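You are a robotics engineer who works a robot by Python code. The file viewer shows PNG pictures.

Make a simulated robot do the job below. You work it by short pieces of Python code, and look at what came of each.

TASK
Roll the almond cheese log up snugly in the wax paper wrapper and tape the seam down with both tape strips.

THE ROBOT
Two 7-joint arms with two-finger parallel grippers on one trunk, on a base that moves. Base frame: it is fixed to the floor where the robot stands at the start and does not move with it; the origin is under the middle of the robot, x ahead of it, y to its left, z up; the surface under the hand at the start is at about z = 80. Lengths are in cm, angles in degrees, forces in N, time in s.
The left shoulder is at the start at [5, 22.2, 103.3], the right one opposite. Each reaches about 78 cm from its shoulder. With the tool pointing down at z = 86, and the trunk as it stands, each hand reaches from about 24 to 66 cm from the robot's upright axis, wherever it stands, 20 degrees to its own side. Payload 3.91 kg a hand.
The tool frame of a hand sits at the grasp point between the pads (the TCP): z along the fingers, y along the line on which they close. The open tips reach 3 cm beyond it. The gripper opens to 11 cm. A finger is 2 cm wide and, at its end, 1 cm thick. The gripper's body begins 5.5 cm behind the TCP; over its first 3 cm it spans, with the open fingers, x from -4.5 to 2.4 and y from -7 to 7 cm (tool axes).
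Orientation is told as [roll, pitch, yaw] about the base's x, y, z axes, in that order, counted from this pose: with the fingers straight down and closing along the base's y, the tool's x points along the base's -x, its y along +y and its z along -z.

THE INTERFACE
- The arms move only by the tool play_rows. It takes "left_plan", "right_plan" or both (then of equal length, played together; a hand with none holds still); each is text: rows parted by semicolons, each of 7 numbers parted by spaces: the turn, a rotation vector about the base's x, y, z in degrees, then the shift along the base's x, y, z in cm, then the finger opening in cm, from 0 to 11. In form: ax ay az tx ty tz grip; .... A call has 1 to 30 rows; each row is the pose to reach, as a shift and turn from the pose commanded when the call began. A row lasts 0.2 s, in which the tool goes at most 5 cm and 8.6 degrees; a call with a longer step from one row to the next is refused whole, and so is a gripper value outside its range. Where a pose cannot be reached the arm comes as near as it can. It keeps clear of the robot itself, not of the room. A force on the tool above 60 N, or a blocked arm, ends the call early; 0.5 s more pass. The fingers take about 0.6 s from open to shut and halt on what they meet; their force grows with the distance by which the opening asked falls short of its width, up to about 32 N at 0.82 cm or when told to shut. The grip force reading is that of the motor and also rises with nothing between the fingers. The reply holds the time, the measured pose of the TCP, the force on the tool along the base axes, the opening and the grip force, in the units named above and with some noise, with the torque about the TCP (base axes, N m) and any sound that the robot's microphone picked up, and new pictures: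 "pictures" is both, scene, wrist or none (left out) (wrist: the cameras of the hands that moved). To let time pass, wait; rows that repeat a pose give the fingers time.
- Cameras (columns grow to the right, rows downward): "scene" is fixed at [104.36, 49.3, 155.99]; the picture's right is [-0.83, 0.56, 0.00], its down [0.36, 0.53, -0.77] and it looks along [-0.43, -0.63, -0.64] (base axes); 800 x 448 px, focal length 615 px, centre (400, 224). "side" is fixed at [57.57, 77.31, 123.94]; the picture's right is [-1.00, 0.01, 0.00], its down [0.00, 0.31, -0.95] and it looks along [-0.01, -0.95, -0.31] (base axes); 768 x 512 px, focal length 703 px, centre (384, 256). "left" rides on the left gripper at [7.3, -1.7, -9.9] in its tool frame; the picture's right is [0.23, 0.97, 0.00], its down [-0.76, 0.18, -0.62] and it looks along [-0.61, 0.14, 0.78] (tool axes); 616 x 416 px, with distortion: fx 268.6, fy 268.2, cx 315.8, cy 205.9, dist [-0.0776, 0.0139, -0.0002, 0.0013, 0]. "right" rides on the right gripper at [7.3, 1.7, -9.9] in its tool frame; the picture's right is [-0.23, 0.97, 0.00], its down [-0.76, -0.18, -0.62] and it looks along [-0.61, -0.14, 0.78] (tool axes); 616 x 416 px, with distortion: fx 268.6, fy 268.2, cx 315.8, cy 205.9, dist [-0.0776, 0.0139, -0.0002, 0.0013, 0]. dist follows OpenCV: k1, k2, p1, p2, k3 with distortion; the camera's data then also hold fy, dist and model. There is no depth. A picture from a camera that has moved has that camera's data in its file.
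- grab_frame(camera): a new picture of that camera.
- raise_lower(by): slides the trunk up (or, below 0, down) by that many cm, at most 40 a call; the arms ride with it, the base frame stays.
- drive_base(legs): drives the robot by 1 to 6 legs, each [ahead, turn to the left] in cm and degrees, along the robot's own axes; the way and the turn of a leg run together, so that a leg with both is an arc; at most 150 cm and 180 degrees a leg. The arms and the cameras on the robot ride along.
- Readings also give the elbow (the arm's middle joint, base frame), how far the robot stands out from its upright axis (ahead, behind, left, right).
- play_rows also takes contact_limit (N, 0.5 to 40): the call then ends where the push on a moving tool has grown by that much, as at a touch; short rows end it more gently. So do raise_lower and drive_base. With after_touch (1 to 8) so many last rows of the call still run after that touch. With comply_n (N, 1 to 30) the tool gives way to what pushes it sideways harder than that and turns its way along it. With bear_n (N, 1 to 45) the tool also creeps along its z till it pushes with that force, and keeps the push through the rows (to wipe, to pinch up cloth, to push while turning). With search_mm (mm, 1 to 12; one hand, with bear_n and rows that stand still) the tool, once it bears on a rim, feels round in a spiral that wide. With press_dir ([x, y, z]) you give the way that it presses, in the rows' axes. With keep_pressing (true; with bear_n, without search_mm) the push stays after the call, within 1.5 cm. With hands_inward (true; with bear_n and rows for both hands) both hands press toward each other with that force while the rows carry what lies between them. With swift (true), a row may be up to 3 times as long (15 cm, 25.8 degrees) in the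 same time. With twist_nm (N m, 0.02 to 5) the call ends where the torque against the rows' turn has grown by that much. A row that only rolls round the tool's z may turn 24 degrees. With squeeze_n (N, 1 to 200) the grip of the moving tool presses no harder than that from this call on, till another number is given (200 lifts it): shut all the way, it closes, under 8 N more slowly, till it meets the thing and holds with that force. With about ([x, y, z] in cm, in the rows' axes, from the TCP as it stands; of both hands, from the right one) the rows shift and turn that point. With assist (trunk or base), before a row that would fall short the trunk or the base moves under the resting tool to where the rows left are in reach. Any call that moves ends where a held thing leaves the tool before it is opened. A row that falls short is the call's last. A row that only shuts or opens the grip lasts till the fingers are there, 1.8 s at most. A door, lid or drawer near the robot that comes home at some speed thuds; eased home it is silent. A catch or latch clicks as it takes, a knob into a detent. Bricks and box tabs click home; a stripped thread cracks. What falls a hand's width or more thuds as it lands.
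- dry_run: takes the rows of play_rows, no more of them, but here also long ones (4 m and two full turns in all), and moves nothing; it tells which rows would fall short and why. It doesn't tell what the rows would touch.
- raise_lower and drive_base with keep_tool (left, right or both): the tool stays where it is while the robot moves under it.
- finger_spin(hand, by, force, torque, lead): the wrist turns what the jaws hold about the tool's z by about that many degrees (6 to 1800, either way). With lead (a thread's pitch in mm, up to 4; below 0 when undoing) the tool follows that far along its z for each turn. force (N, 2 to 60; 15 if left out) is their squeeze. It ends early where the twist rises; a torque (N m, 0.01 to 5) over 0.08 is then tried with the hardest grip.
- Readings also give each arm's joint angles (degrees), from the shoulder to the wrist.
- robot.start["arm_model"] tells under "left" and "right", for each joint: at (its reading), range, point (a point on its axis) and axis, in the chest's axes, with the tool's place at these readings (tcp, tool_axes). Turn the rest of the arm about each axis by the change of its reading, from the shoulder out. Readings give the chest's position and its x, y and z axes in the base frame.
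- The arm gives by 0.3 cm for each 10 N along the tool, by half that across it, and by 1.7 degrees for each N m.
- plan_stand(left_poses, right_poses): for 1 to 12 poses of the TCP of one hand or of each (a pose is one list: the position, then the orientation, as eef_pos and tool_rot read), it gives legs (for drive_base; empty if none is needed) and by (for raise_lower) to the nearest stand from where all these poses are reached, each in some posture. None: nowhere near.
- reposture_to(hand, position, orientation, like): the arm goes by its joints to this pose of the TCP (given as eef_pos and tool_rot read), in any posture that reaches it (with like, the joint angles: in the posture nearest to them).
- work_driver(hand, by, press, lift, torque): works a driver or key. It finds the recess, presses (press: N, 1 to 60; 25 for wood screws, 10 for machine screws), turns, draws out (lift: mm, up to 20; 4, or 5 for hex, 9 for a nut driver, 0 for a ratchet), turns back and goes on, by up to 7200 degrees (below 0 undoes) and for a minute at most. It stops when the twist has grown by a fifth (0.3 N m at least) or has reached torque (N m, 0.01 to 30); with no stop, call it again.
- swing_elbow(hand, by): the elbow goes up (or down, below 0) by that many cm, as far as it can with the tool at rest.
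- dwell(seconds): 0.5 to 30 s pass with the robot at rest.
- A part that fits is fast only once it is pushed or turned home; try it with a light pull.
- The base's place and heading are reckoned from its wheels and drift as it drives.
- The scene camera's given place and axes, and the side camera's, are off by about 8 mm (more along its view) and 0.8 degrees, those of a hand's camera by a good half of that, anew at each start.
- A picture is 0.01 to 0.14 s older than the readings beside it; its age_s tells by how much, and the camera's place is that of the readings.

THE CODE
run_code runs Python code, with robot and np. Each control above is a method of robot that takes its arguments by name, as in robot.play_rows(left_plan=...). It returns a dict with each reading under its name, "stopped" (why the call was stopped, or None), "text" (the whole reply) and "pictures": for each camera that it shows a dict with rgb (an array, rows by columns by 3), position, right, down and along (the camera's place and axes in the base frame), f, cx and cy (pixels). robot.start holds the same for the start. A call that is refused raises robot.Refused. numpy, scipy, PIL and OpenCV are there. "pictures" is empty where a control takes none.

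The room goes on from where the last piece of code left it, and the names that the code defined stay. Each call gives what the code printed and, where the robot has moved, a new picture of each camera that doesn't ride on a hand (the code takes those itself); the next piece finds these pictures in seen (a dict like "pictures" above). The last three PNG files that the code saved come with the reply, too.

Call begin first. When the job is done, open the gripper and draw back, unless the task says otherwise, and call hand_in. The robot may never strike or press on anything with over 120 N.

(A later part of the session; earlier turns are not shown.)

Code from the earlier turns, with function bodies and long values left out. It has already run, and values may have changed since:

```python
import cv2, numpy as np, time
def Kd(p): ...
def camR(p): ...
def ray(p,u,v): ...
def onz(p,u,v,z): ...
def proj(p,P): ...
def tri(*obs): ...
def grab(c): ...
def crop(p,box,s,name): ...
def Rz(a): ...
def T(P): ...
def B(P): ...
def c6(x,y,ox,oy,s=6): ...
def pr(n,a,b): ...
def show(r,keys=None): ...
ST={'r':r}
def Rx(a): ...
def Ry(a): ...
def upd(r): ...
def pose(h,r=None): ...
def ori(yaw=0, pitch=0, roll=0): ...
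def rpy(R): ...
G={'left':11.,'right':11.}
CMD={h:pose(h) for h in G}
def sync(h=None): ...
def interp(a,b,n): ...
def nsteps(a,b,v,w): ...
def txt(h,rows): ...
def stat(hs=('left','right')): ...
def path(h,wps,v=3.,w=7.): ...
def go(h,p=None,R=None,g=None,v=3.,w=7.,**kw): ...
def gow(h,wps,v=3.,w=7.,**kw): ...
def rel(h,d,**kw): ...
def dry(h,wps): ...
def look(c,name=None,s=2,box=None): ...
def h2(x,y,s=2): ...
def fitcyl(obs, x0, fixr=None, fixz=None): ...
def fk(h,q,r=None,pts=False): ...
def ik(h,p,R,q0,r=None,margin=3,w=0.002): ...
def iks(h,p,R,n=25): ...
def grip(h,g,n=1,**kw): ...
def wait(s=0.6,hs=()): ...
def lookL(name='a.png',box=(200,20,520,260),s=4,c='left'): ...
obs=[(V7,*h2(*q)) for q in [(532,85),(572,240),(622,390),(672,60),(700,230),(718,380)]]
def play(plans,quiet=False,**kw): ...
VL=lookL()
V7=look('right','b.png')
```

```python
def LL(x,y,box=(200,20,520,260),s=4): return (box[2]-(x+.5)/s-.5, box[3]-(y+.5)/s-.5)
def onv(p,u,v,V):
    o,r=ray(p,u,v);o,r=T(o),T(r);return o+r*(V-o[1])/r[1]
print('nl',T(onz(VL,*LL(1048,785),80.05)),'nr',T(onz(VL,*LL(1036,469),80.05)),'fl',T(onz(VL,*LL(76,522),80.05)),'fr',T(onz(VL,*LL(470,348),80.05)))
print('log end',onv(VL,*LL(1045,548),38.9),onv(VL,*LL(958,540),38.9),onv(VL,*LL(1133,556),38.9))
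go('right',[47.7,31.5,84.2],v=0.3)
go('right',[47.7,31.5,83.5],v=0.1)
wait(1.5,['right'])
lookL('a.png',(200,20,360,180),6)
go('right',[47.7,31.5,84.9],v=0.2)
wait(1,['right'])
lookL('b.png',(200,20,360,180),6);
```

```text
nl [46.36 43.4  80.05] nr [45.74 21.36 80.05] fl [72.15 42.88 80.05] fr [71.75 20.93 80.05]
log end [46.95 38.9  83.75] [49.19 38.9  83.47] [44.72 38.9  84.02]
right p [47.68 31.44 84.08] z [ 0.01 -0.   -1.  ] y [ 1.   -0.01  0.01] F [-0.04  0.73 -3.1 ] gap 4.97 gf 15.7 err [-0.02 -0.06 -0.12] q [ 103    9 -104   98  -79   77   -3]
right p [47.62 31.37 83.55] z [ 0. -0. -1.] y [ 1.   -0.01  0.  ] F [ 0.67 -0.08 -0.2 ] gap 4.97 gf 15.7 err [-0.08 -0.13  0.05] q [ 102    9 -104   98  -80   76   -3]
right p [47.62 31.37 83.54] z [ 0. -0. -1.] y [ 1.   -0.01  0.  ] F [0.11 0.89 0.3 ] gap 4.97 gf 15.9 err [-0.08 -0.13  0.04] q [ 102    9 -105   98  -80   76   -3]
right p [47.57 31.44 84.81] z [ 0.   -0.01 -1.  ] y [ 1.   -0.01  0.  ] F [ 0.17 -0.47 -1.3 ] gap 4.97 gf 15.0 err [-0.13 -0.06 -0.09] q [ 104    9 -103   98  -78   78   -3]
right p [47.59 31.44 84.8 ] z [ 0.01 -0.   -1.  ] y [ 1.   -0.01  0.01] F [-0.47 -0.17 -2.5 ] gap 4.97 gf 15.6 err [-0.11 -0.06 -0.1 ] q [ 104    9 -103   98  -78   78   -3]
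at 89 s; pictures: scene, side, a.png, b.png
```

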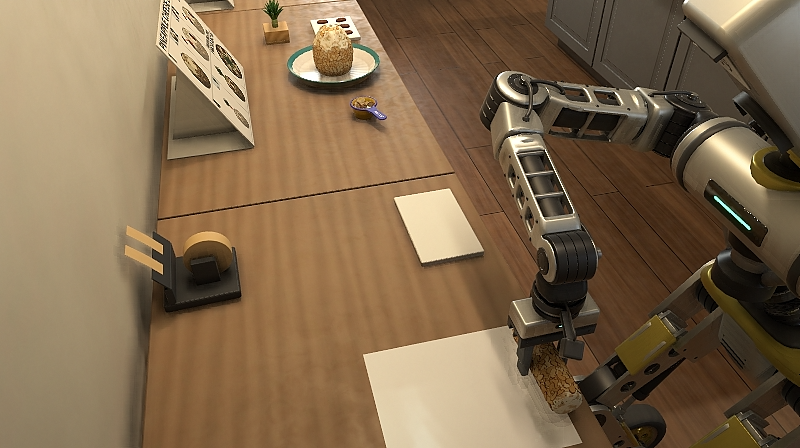

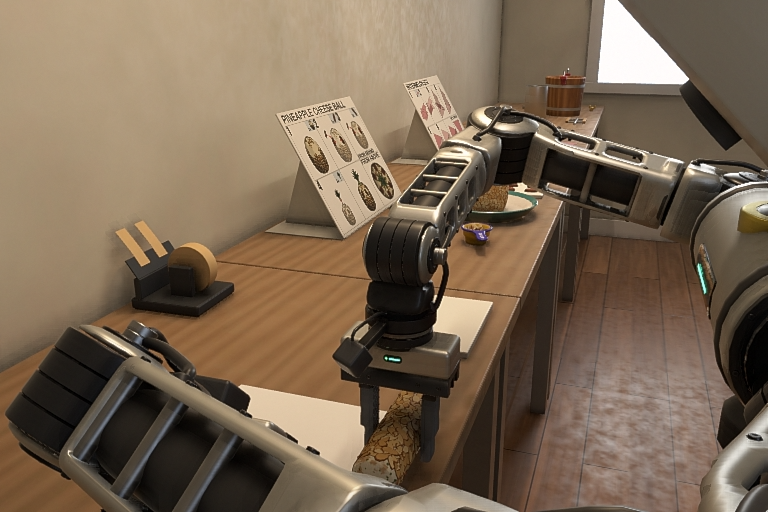

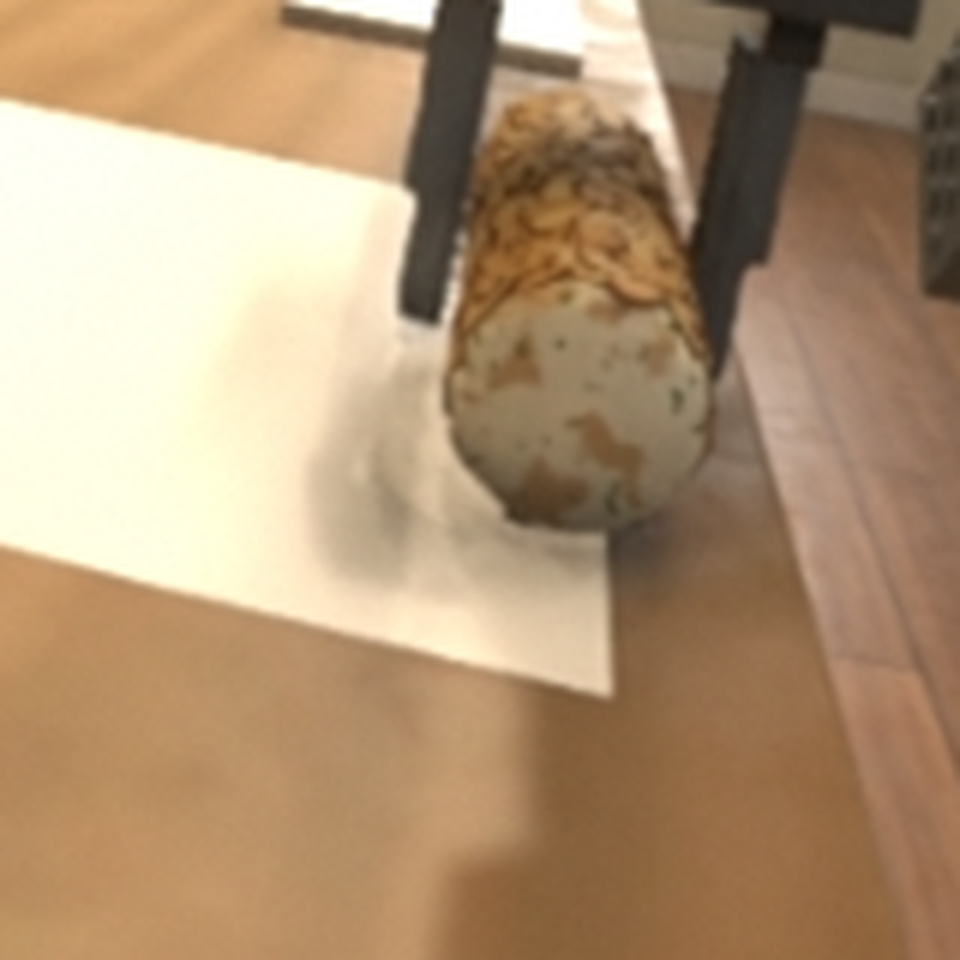

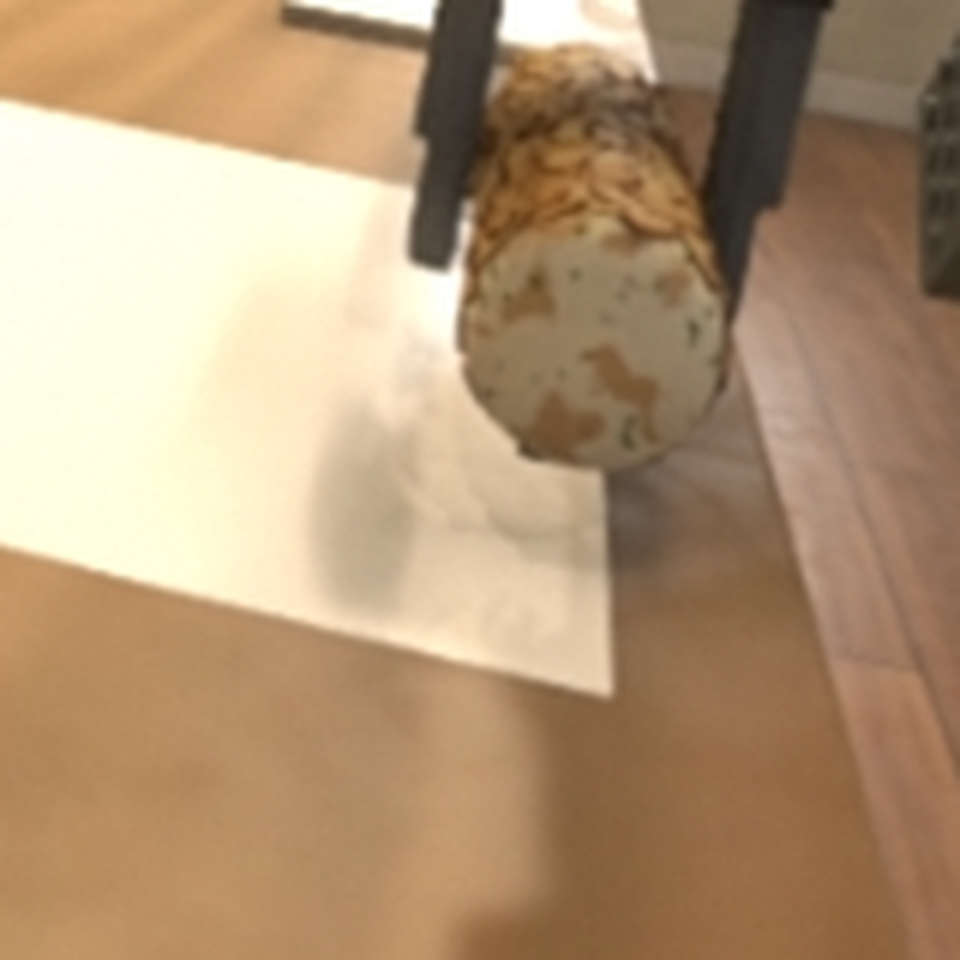

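```python
go('right',[48.0,31.5,84.0],v=0.3)
go('right',[48.0,31.5,83.3],v=0.1)
wait(3,['right'])
lookL('a.png',(200,20,360,180),6)
go('right',[48.0,31.5,84.6],v=0.1)
wait(1,['right'])
lookL('b.png',(200,20,360,180),6);
```

```text
right p [47.91 31.36 84.08] z [ 0.01 -0.   -1.  ] y [ 1.   -0.01  0.01] F [-0.47 -0.17 -1.6 ] gap 4.97 gf 15.9 err [-0.09 -0.14  0.08] q [ 103    9 -104   98  -79   77   -4]
right p [47.83 31.34 83.51] z [ 0.01 -0.   -1.  ] y [ 1.   -0.01  0.01] F [-0.06  1.68  5.  ] gap 4.98 gf 16.0 err [-0.17 -0.16  0.21] q [ 102    9 -104   98  -80   76   -4]
right p [47.83 31.36 83.51] z [ 0.01 -0.   -1.  ] y [ 1.   -0.01  0.01] F [0.08 0.67 4.1 ] gap 4.96 gf 15.3 err [-0.17 -0.14  0.21] q [ 102    9 -104   98  -80   76   -4]
right p [47.9  31.26 84.64] z [ 0.01 -0.   -1.  ] y [ 1.   -0.01  0.01] F [-0.02 -0.85 -2.2 ] gap 4.96 gf 15.5 err [-0.1  -0.24  0.04] q [ 104    9 -104   98  -78   77   -4]
right p [47.91 31.24 84.65] z [ 0.01 -0.   -1.  ] y [ 1.   -0.01  0.01] F [ 0.85 -0.02 -2.4 ] gap 4.96 gf 15.6 err [-0.09 -0.26  0.05] q [ 104    9 -104   98  -78   77   -4]
at 99 s; pictures: scene, side, a.png, b.png
```

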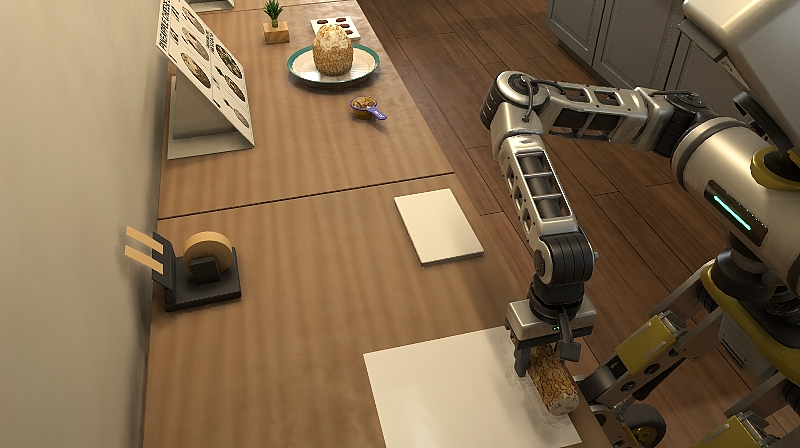

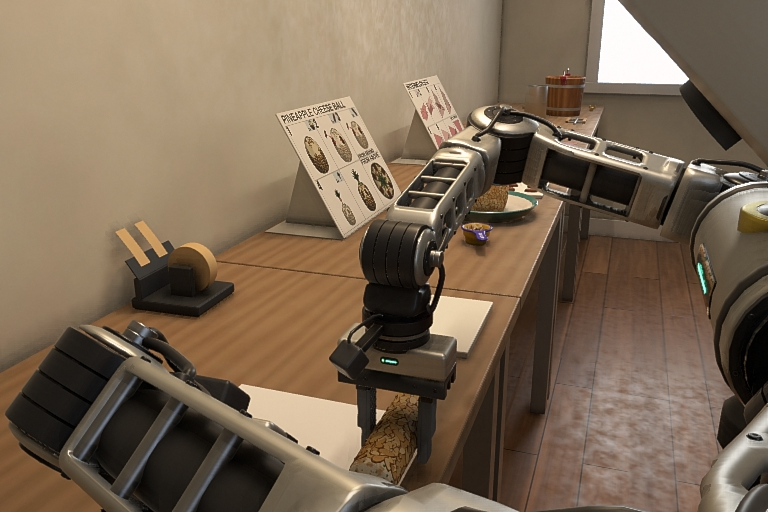

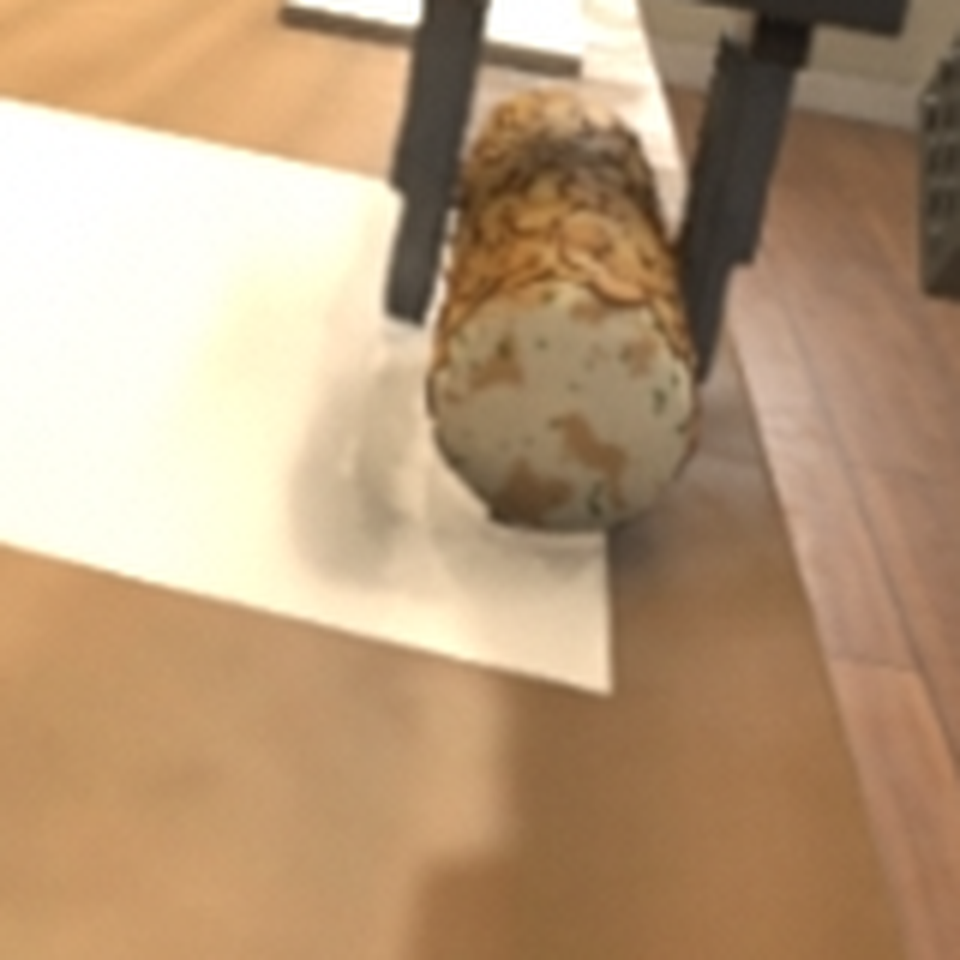

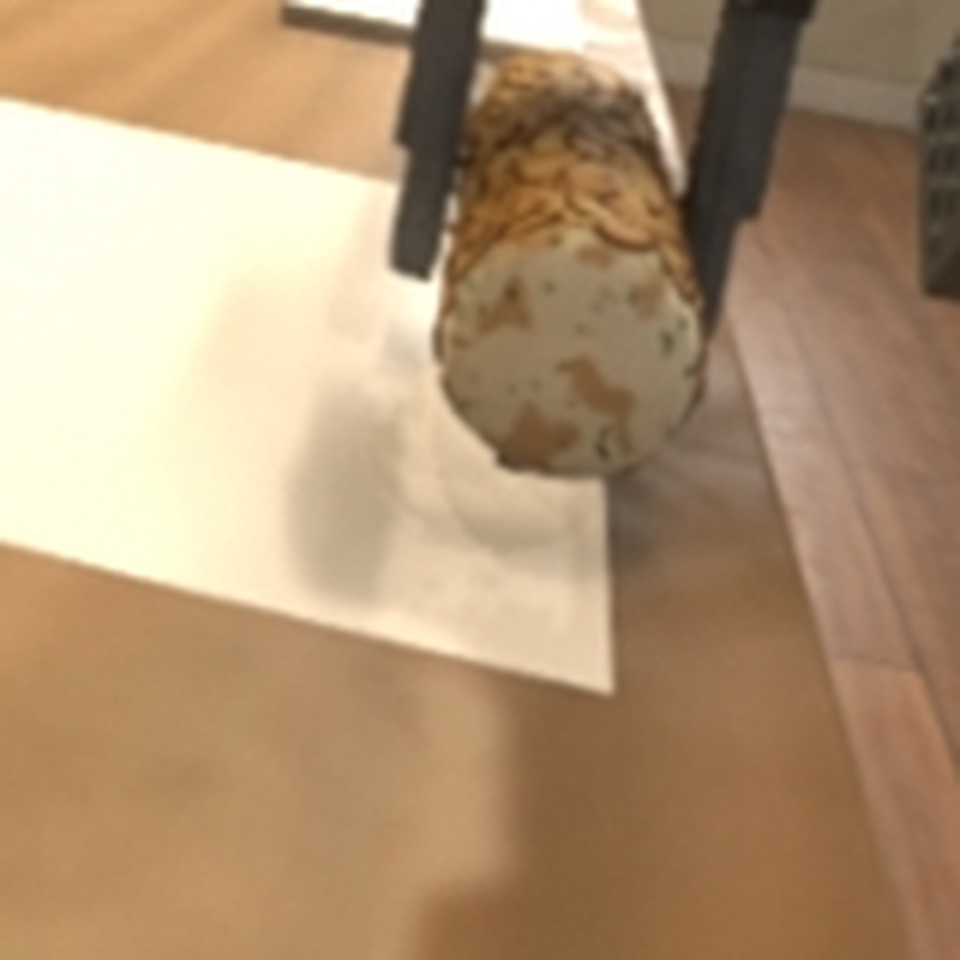

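```python
go('right',[58.7,31.7,84.7],ori(-90.8),v=0.6)
go('right',[58.7,31.7,83.5],v=0.2)
wait(0.6,['right'])
grip('right',6.0); grip('right',8.0)
rel('right',[0,0,7],v=1.5)
wait(1)
VL=lookL();V7=look('right','b.png')
```

```text
right p [58.7  31.52 84.67] z [ 0.   -0.01 -1.  ] y [ 1.   -0.01  0.  ] F [ 0.32  0.   -3.1 ] gap 4.96 gf 15.6 err [ 0.   -0.18 -0.03] q [  99    3 -104   68  -77   82  -25]
right p [58.58 31.56 83.62] z [ 0.01 -0.   -1.  ] y [ 1.   -0.01  0.01] F [-0.38 -0.13 -0.2 ] gap 4.96 gf 15.6 err [-0.12 -0.14  0.12] q [  98    3 -104   69  -78   80  -25]
right p [58.56 31.56 83.63] z [ 0.01 -0.   -1.  ] y [ 1.   -0.01  0.01] F [-0.69 -0.14 -0.2 ] gap 4.96 gf 15.6 err [-0.14 -0.14  0.13] q [  98    3 -104   69  -78   80  -25]
right p [58.67 31.57 83.5 ] z [ 0.01 -0.   -1.  ] y [ 1.   -0.01  0.01] F [ 0.09  0.03 -0.5 ] gap 5.95 gf 0.3 err [-0.03 -0.13  0.  ] q [  98    3 -104   69  -78   80  -25]
right p [58.67 31.58 83.49] z [ 0.01 -0.   -1.  ] y [ 1.   -0.01  0.01] F [ 0.07 -0.19  0.  ] gap 7.96 gf 0.0 err [-0.03 -0.12 -0.01] q [  98    3 -104   69  -78   80  -25]
right p [58.57 31.68 90.48] z [ 0.01 -0.   -1.  ] y [ 1.   -0.01  0.01] F [ 0.92 -0.21 -1.2 ] gap 7.96 gf 0.1 err [-0.13 -0.02 -0.02] q [ 104    3 -100   67  -74   87  -26]
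at 108 s; pictures: scene, side, a.png, b.png
```

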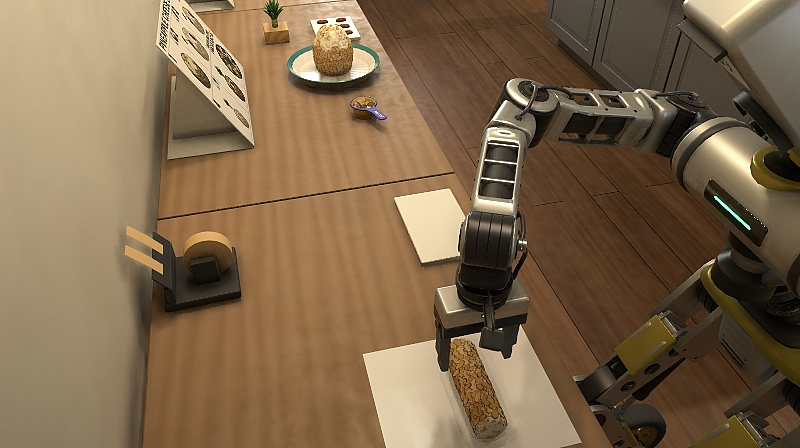

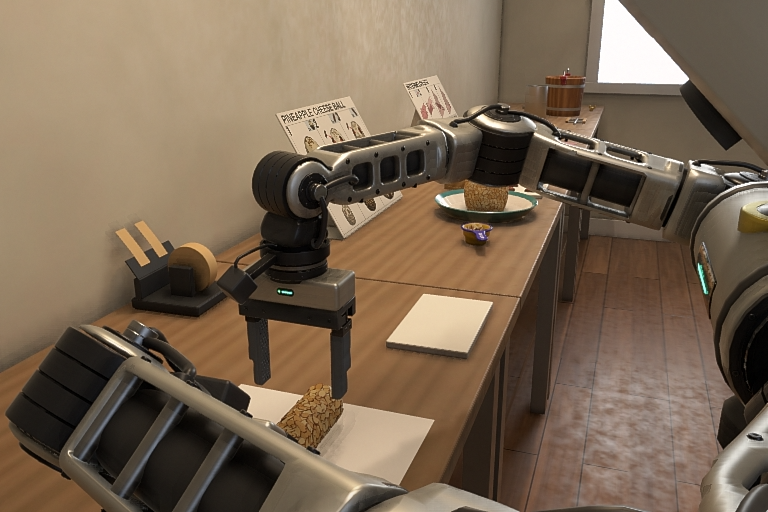

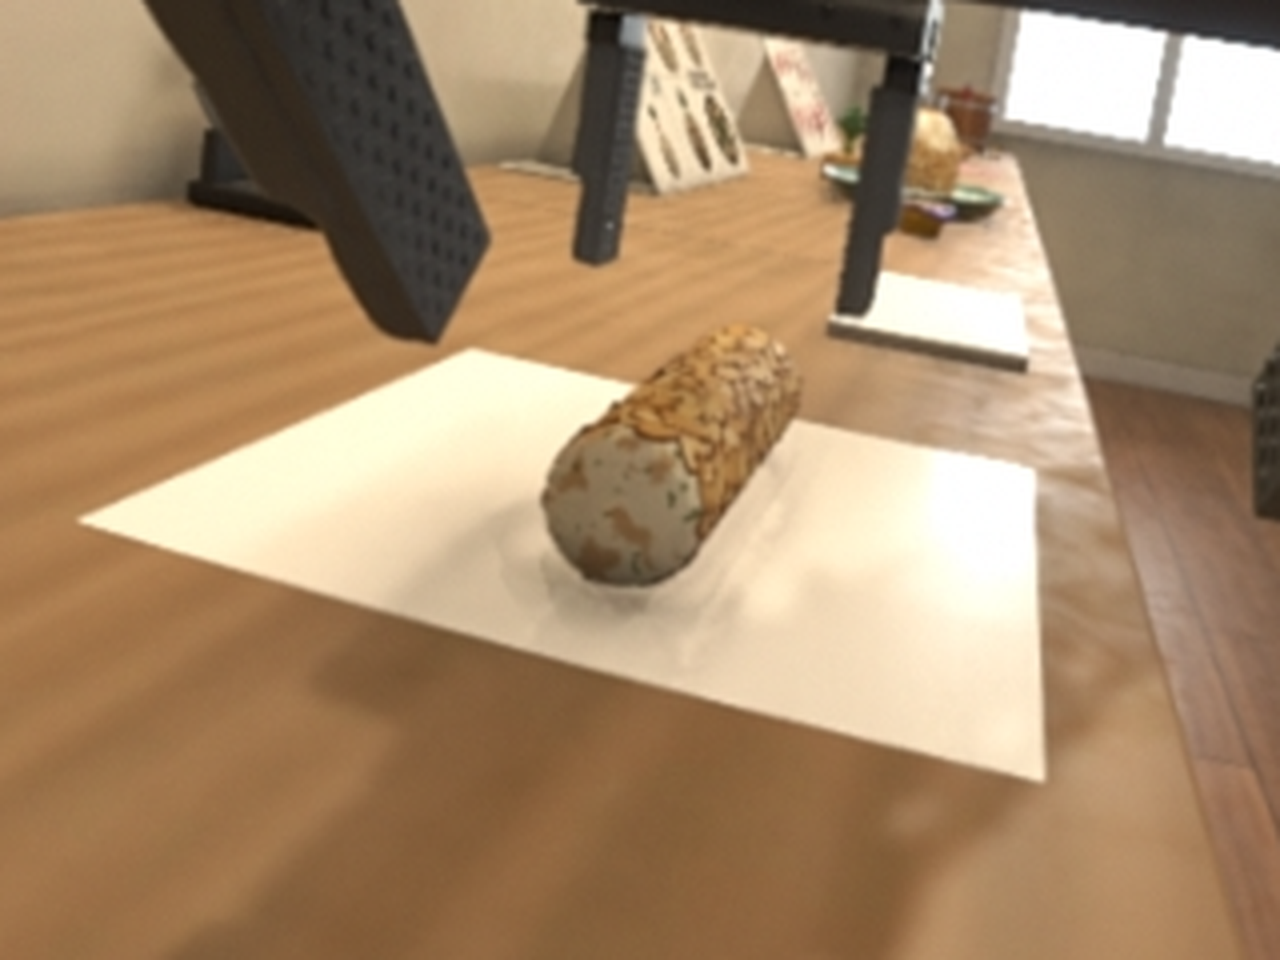

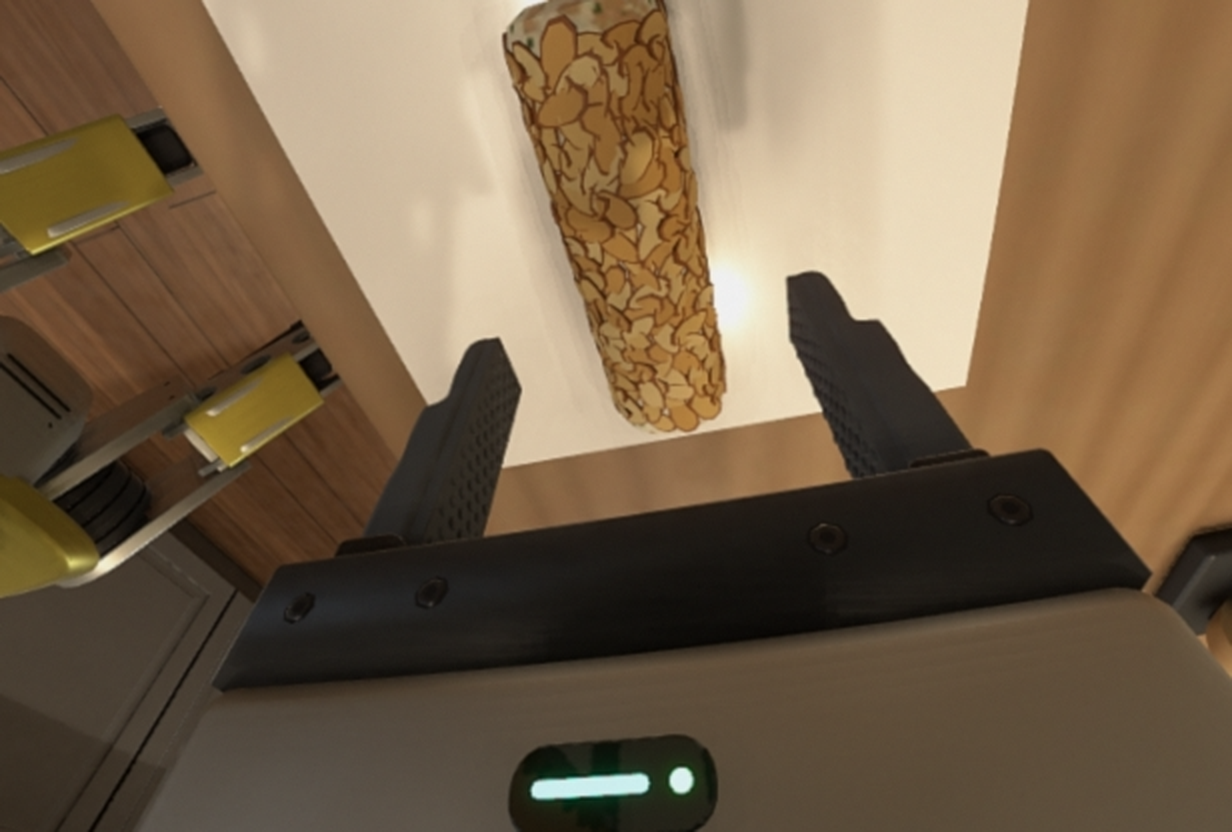

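```python
go('right',[52.5,31.6,91],ori(0),9)
go('right',[52.5,31.6,84.2],v=1.5)
wait(1,['right'])
go('right',[52.5,31.6,82.8],v=0.15)
wait(1,['right'])
go('right',[50.5,31.6,82.8],v=0.25)
wait(1,['right'])
VL=lookL();V7=look('right','b.png')
```

```text
right p [52.39 31.48 90.96] z [ 0.01  0.01 -1.  ] y [-0.    1.    0.01] F [-0.7   0.18  0.2 ] gap 8.96 gf 0.0 err [-0.11 -0.12 -0.04] q [ 103    9  -93   86  -78   90 -103]
right p [52.23 31.4  84.25] z [ 0.01  0.   -1.  ] y [-0.  1.  0.] F [-0.09 -0.35  0.4 ] gap 8.96 gf 0.1 err [-0.27 -0.2   0.05] q [  98    9  -99   88  -82   82 -102]
right p [52.25 31.37 84.25] z [ 0.01  0.01 -1.  ] y [-0.    1.    0.01] F [-0.22 -0.29 -0.6 ] gap 8.96 gf 0.0 err [-0.25 -0.23  0.05] q [  98    9  -99   88  -82   82 -102]
right p [52.4  31.51 83.04] z [ 0.01 -0.   -1.  ] y [ 0.  1. -0.] F [ 0.   -0.32  7.  ] gap 8.96 gf 0.1 err [-0.1  -0.09  0.24] q [  97    8 -100   87  -83   82 -102]
right p [52.41 31.51 83.04] z [ 0.01 -0.   -1.  ] y [ 0.  1. -0.] F [-0.01 -1.17  7.4 ] gap 8.96 gf 0.2 err [-0.09 -0.09  0.24] q [  97    8 -100   87  -83   82 -102]
right p [50.5  31.5  82.98] z [ 0.01  0.   -1.  ] y [-0.  1.  0.] F [ 1.97 -0.48  6.8 ] gap 8.96 gf 0.0 err [-0.   -0.1   0.18] q [  97    9 -100   91  -84   81  -99]
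right p [50.5  31.5  82.98] z [ 0.  0. -1.] y [-0.  1.  0.] F [ 1.09 -0.68  6.1 ] gap 8.96 gf 0.1 err [-0.   -0.1   0.18] q [  97    9 -100   91  -84   81  -99]
at 120 s; pictures: scene, side, a.png, b.png
```

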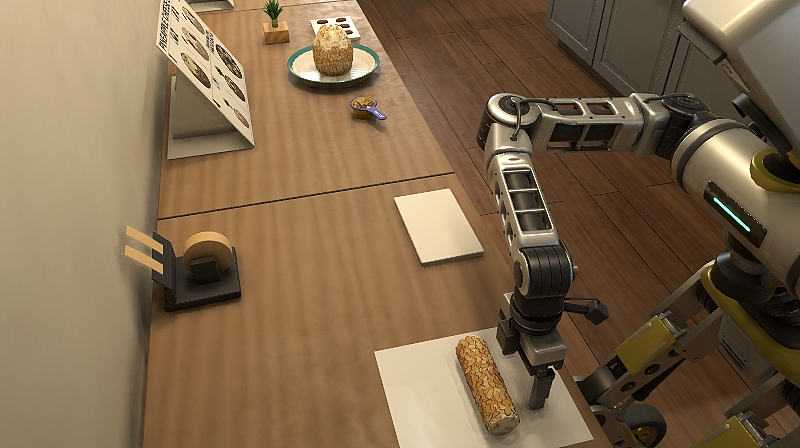

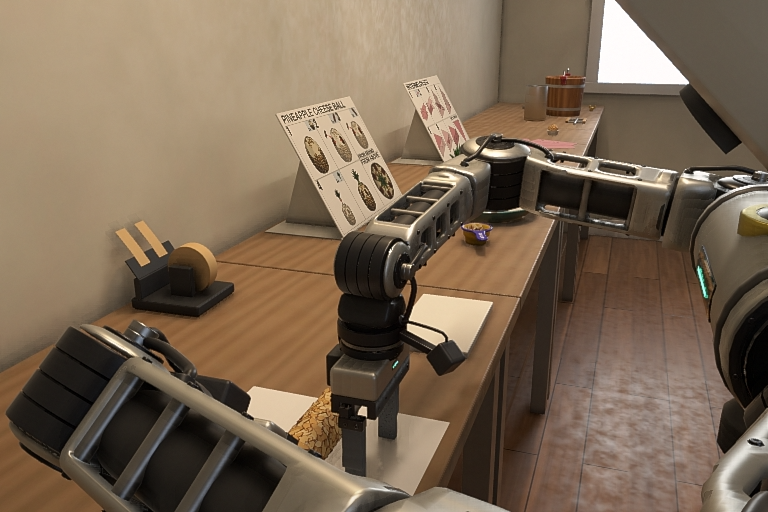

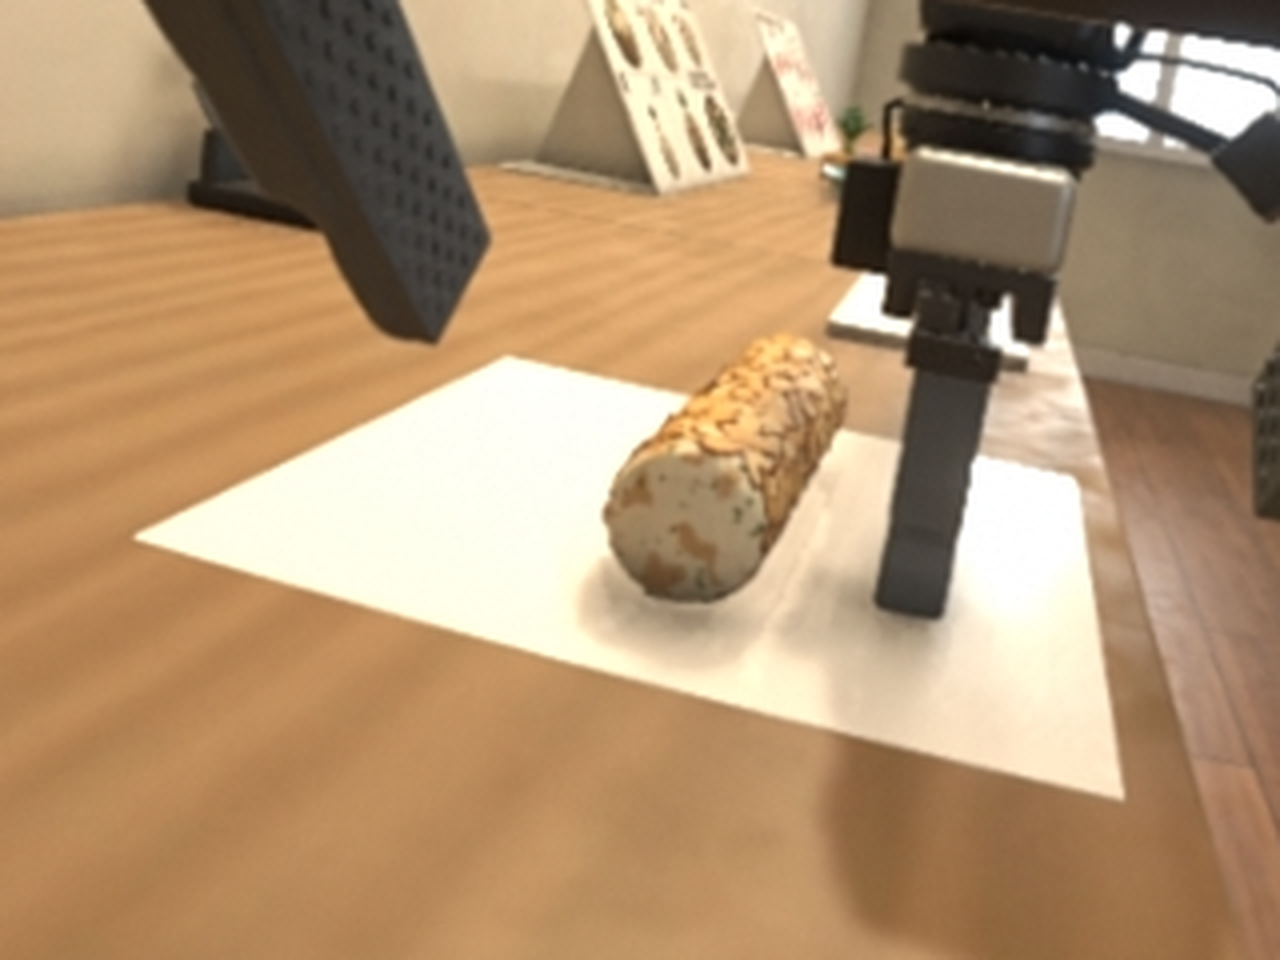

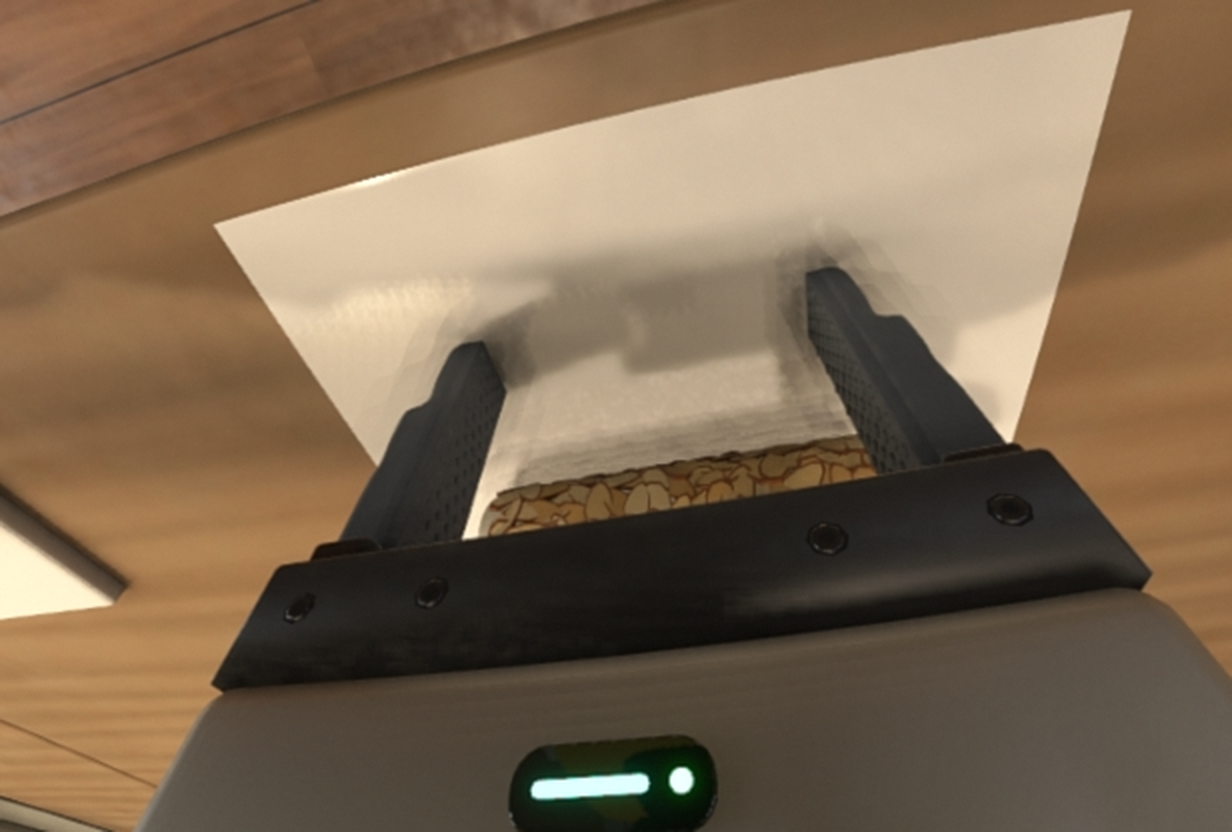

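```python
go('right',[45.4,31.6,82.85],v=0.25)
wait(0.6,['right'])
go('right',[45.4,31.6,84],v=0.3)
go('right',[46,30,92],v=2)
wait(1)
VL=lookL(box=(150,20,470,260));V7=look('right','b.png')
```

```text
right p [45.26 31.56 82.98] z [ 0.01  0.   -1.  ] y [-0.  1. -0.] F [ 1.41 -0.99  4.8 ] gap 8.96 gf 0.1 err [-0.14 -0.04  0.13] q [ 98  10 -99 103 -84  81 -88]
right p [45.26 31.56 82.98] z [ 0.  0. -1.] y [-0.  1.  0.] F [ 0.86 -0.65  3.4 ] gap 8.97 gf 0.3 err [-0.14 -0.04  0.13] q [ 98  10 -99 103 -84  81 -88]
right p [45.22 31.51 83.89] z [ 0.  0. -1.] y [-0.  1.  0.] F [ 0.34  0.23 -0.3 ] gap 8.96 gf 0.1 err [-0.18 -0.09 -0.11] q [ 98  10 -98 103 -84  81 -88]
right p [45.86 29.86 91.88] z [ 0.  0. -1.] y [-0.  1.  0.] F [-0.06 -0.13 -0.6 ] gap 8.96 gf 0.2 err [-0.14 -0.14 -0.12] q [105  14 -91 102 -75  89 -92]
at 128 s; pictures: scene, side, a.png, b.png
```

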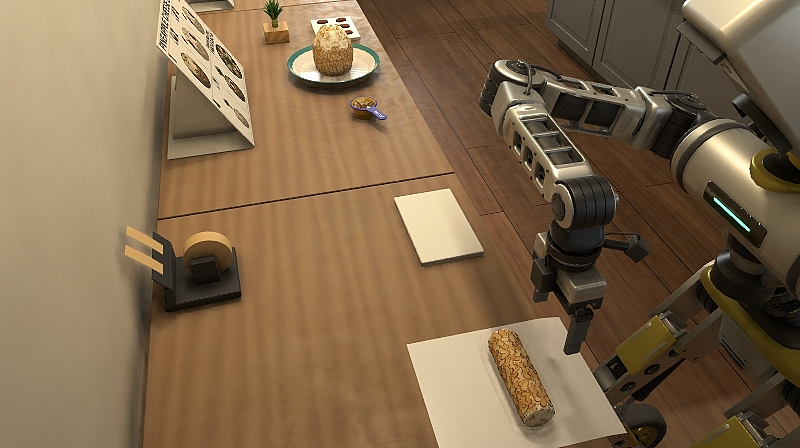

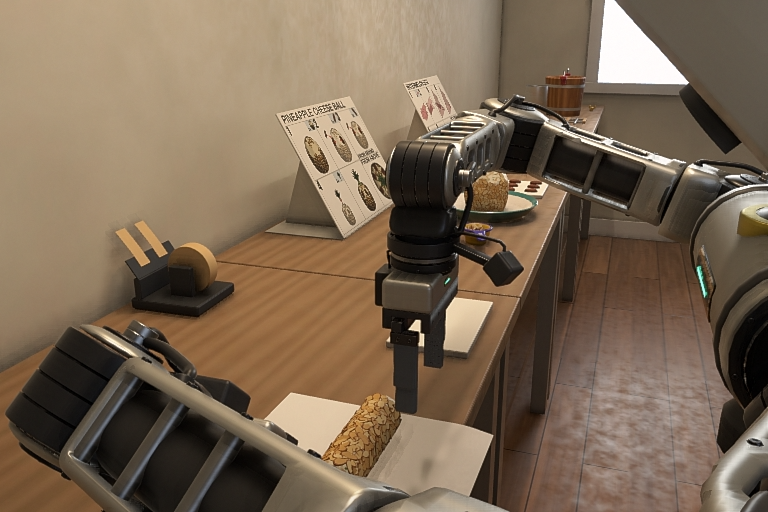

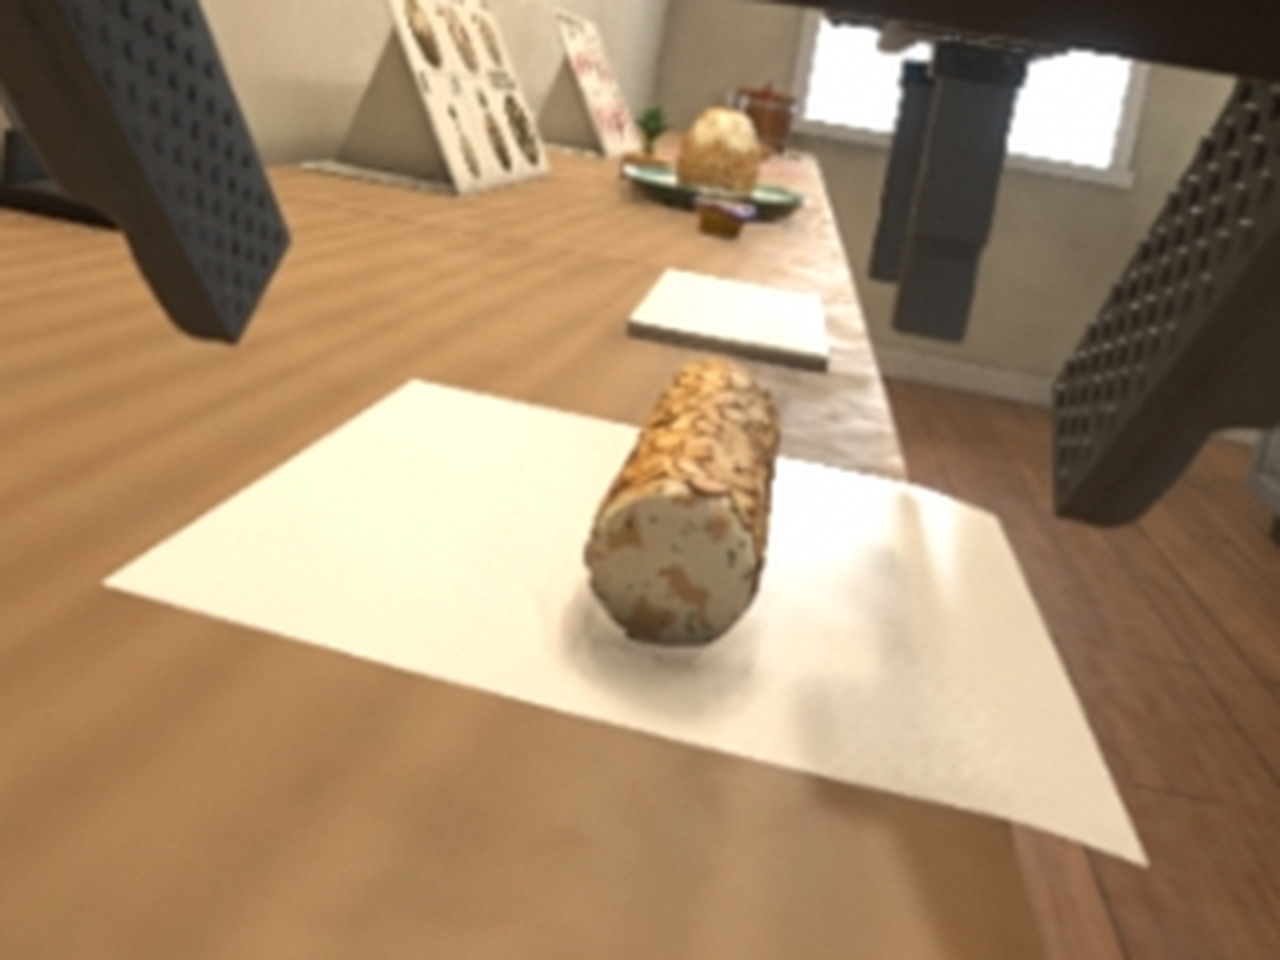

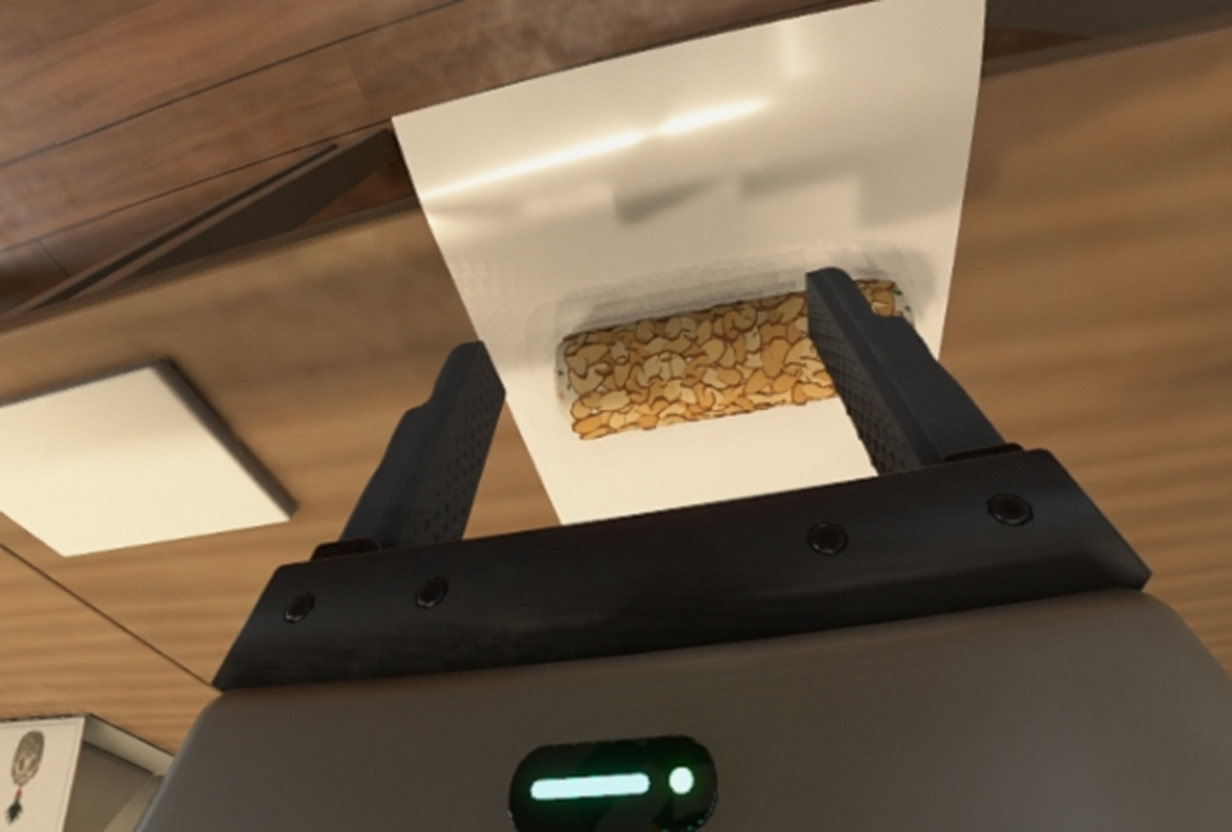

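```python
bx=(150,20,470,260)
X,e=tri((VL,*LL(999,518,bx)),(V7,*h2(391,118))); print('near right corner',T(X),e)
print('table edge',[T(onz(V7,*h2(*q),80)) for q in [(420,205),(982,78),(100,300)]])
print('paper edge',[T(onz(V7,*h2(*q),79.6)) for q in [(391,118),(620,57),(880,1)]])
print(fitcyl([(V7,*h2(*q)) for q in [(580,333),(700,310),(800,293),(590,439),(720,416),(830,398)]],[51.5,0,82.5,2.3,31.6],fixz=82.5))
import copy
def stand(du=0,dz=0,dv=0,dh=0):
    r=dict(ST['r']); r['chest position']=list(np.array(r['chest position'])+B([du,dv,dz])); r['chest axes']=list((Rz(dh)@np.array(r['chest axes']).T).T); return r
qR=ST['r']['right_joint angles'];qL=ST['r']['left_joint angles']
for dz in (0,10,20):
  for du in (0,-6):
    r=stand(du,dz);print('dz',dz,'du',du)
    for p,pt in [((40,31.6,81.5),-50),((55,31.6,90),40),((54,31.6,84),50),((62,31.6,84),45)]:
        q,e=ik('right',np.array(p),ori(-90,pt),[100,10,-100,90,-80,80,-10],r)
        q2,e2=ik('left',np.array(p),ori(90,pt),[100,10,-100,90,-80,80,-10],r)
        print('  ',p,pt,np.round(q).astype(int),round(e,1),np.round(q2).astype(int),round(e2,1))
```

```text
near right corner [39.37 22.06 79.71] [0.46, 0.46]
table edge [array([43.06, 21.64, 80.  ]), array([43.28, 43.5 , 80.  ]), array([43.07,  4.42, 80.  ])]
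paper edge [array([39.81, 21.84, 79.6 ]), array([39.98, 30.76, 79.6 ]), array([40.2 , 39.87, 79.6 ])]
(array([51.75,  0.02, 82.5 ,  2.33]), array([ 0.02,  0.02, -0.04,  0.04, -0.03, -0.01]))
dz 0 du 0
   (40, 31.6, 81.5) -50 [  97   -8 -114  128 -133  105   50] 0.0 [  94    3 -117  140 -141  108   49] 0.0
   (55, 31.6, 90) 40 [ 104  -18 -144   28   -9  112  -54] 0.6 [ 102   -2 -119   42  -34  112  -49] 0.0
   (54, 31.6, 84) 50 [  95  -17 -144   28   -9  112  -55] 2.0 [  98  -10 -144   35  -13  112  -60] 0.7
   (62, 31.6, 84) 45 [  93  -18 -144   16  -15  112  -59] 6.7 [  94  -11 -144   21  -18  112  -64] 5.3
dz 0 du -6
   (40, 31.6, 81.5) -50 [  97   -1 -114  122 -137   97   40] 0.0 [  95   12 -116  133 -145   98   37] 0.0
   (55, 31.6, 90) 40 [ 101  -17 -144   21  -12  112  -57] 5.0 [ 103  -11 -144   27  -15  112  -62] 3.6
   (54, 31.6, 84) 50 [  94  -16 -144   22  -11  112  -57] 6.5 [  96  -10 -144   28  -15  112  -62] 5.2
   (62, 31.6, 84) 45 [  91  -17 -144   11  -17  112  -62] 11.5 [  93  -12 -144   15  -20  112  -67] 10.1
dz 10 du 0
   (40, 31.6, 81.5) -50 [  81  -10 -128  118 -149  103   52] 0.0 [  80    2 -131  128 -159  105   50] 0.0
   (55, 31.6, 90) 40 [  85  -20 -126   13  -36  112  -57] 0.3 [ 83  -2 -95  37 -64 112 -48] 0.0
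   (54, 31.6, 84) 50 [  78  -20 -136   11  -26  112  -59] 2.8 [  80  -14 -144   17  -21  112  -65] 1.1
   (62, 31.6, 84) 45 [  78  -18 -114    8  -51  109  -61] 7.8 [  78  -13 -113    8  -56  112  -67] 6.2
dz 10 du -6
   (40, 31.6, 81.5) -50 [  83   -4 -125  112 -152   94   43] 0.0 [  82    9 -127  122 -160   95   41] 0.0
   (55, 31.6, 90) 40 [  85  -19 -121    8  -43  112  -60] 5.0 [  87  -15 -144   11  -23  112  -67] 3.3
   (54, 31.6, 84) 50 [  78  -19 -132    8  -31  112  -61] 7.4 [  80  -14 -144   12  -22  112  -67] 5.8
   (62, 31.6, 84) 45 [  80  -16 -112    8  -54  106  -63] 12.5 [  79  -12 -107    8  -61  109  -68] 11.0
dz 20 du 0
   (40, 31.6, 81.5) -50 [  67  -11 -137  101 -161   96   52] 0.0 [  72   -7 -144  111 -161   95   59] 0.8
   (55, 31.6, 90) 40 [ 71 -20 -92   9 -77 106 -60] 2.2 [ 71 -15 -97   8 -75 108 -66] 0.3
   (54, 31.6, 84) 50 [  65  -19 -106    8  -63  105  -62] 5.7 [  65  -14 -106    8  -64  107  -67] 4.0
   (62, 31.6, 84) 45 [  70  -17 -110    8  -60   99  -64] 10.2 [  69  -13 -109    8  -64  102  -69] 8.7
dz 20 du -6
   (40, 31.6, 81.5) -50 [  70   -7 -135   96 -161   87   46] 0.0 [  77   -4 -144  105 -161   84   56] 0.3
   (55, 31.6, 90) 40 [  74  -18 -107    8  -62  103  -62] 6.6 [  74  -14 -108    8  -63  105  -68] 5.0
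   (54, 31.6, 84) 50 [  68  -17 -109    8  -59  103  -63] 10.0 [  68  -13 -111    8  -60  105  -68] 8.5
   (62, 31.6, 84) 45 [  71  -15 -100    8  -70   97  -65] 14.7 [ 71 -11 -98   8 -75 100 -70] 13.3
at 128 s; pictures: none, as the robot has not moved
```

```python
PSI=-1.2
def O(yaw=0,pitch=0,roll=0): return Rz(PSI)@ori(yaw,pitch,roll)
def tipl(P,R,g,side=-1): return np.array(P,float)-3*R[:,2]-side*g/2*R[:,1]
Rp=O(-90,-50); print(Rp[:,1],Rp[:,2])
g=6.5
w=[(np.array([44,30,93.]),O(-90,-10)),(tipl([38.3,31,85],Rp,g),Rp),(tipl([38.3,31,77],Rp,g),Rp),(tipl([42.2,31,77.2],Rp,g),Rp),(tipl([42.2,31,80.3],Rp,0),Rp)]
dry('right',w)
gow('right',[w[0]+(g,),w[1]],v=2)
wait(0.6)
VL=lookL(box=(100,20,420,260));V7=look('right','b.png')
```

```text
[ 0.64 -0.01  0.77] [ 0.77 -0.02 -0.64]
right hand would fall short: row 3 (row 3: the arm would meet the robot's body; short by 6.4 cm and 0.0 degrees; another posture of the arm reaches the last pose; with assist the robot looks for a place from which the rows are in reach)
right p [37.99 30.87 89.43] z [ 0.76 -0.01 -0.64] y [ 0.64 -0.02  0.76] F [ 0.23 -0.66 -1.1 ] gap 6.49 gf 0.1 err [-0.1  -0.13  0.01] q [ 128  -12 -106  134 -107   89   59]
at 133 s; pictures: scene, side, a.png, b.png
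```

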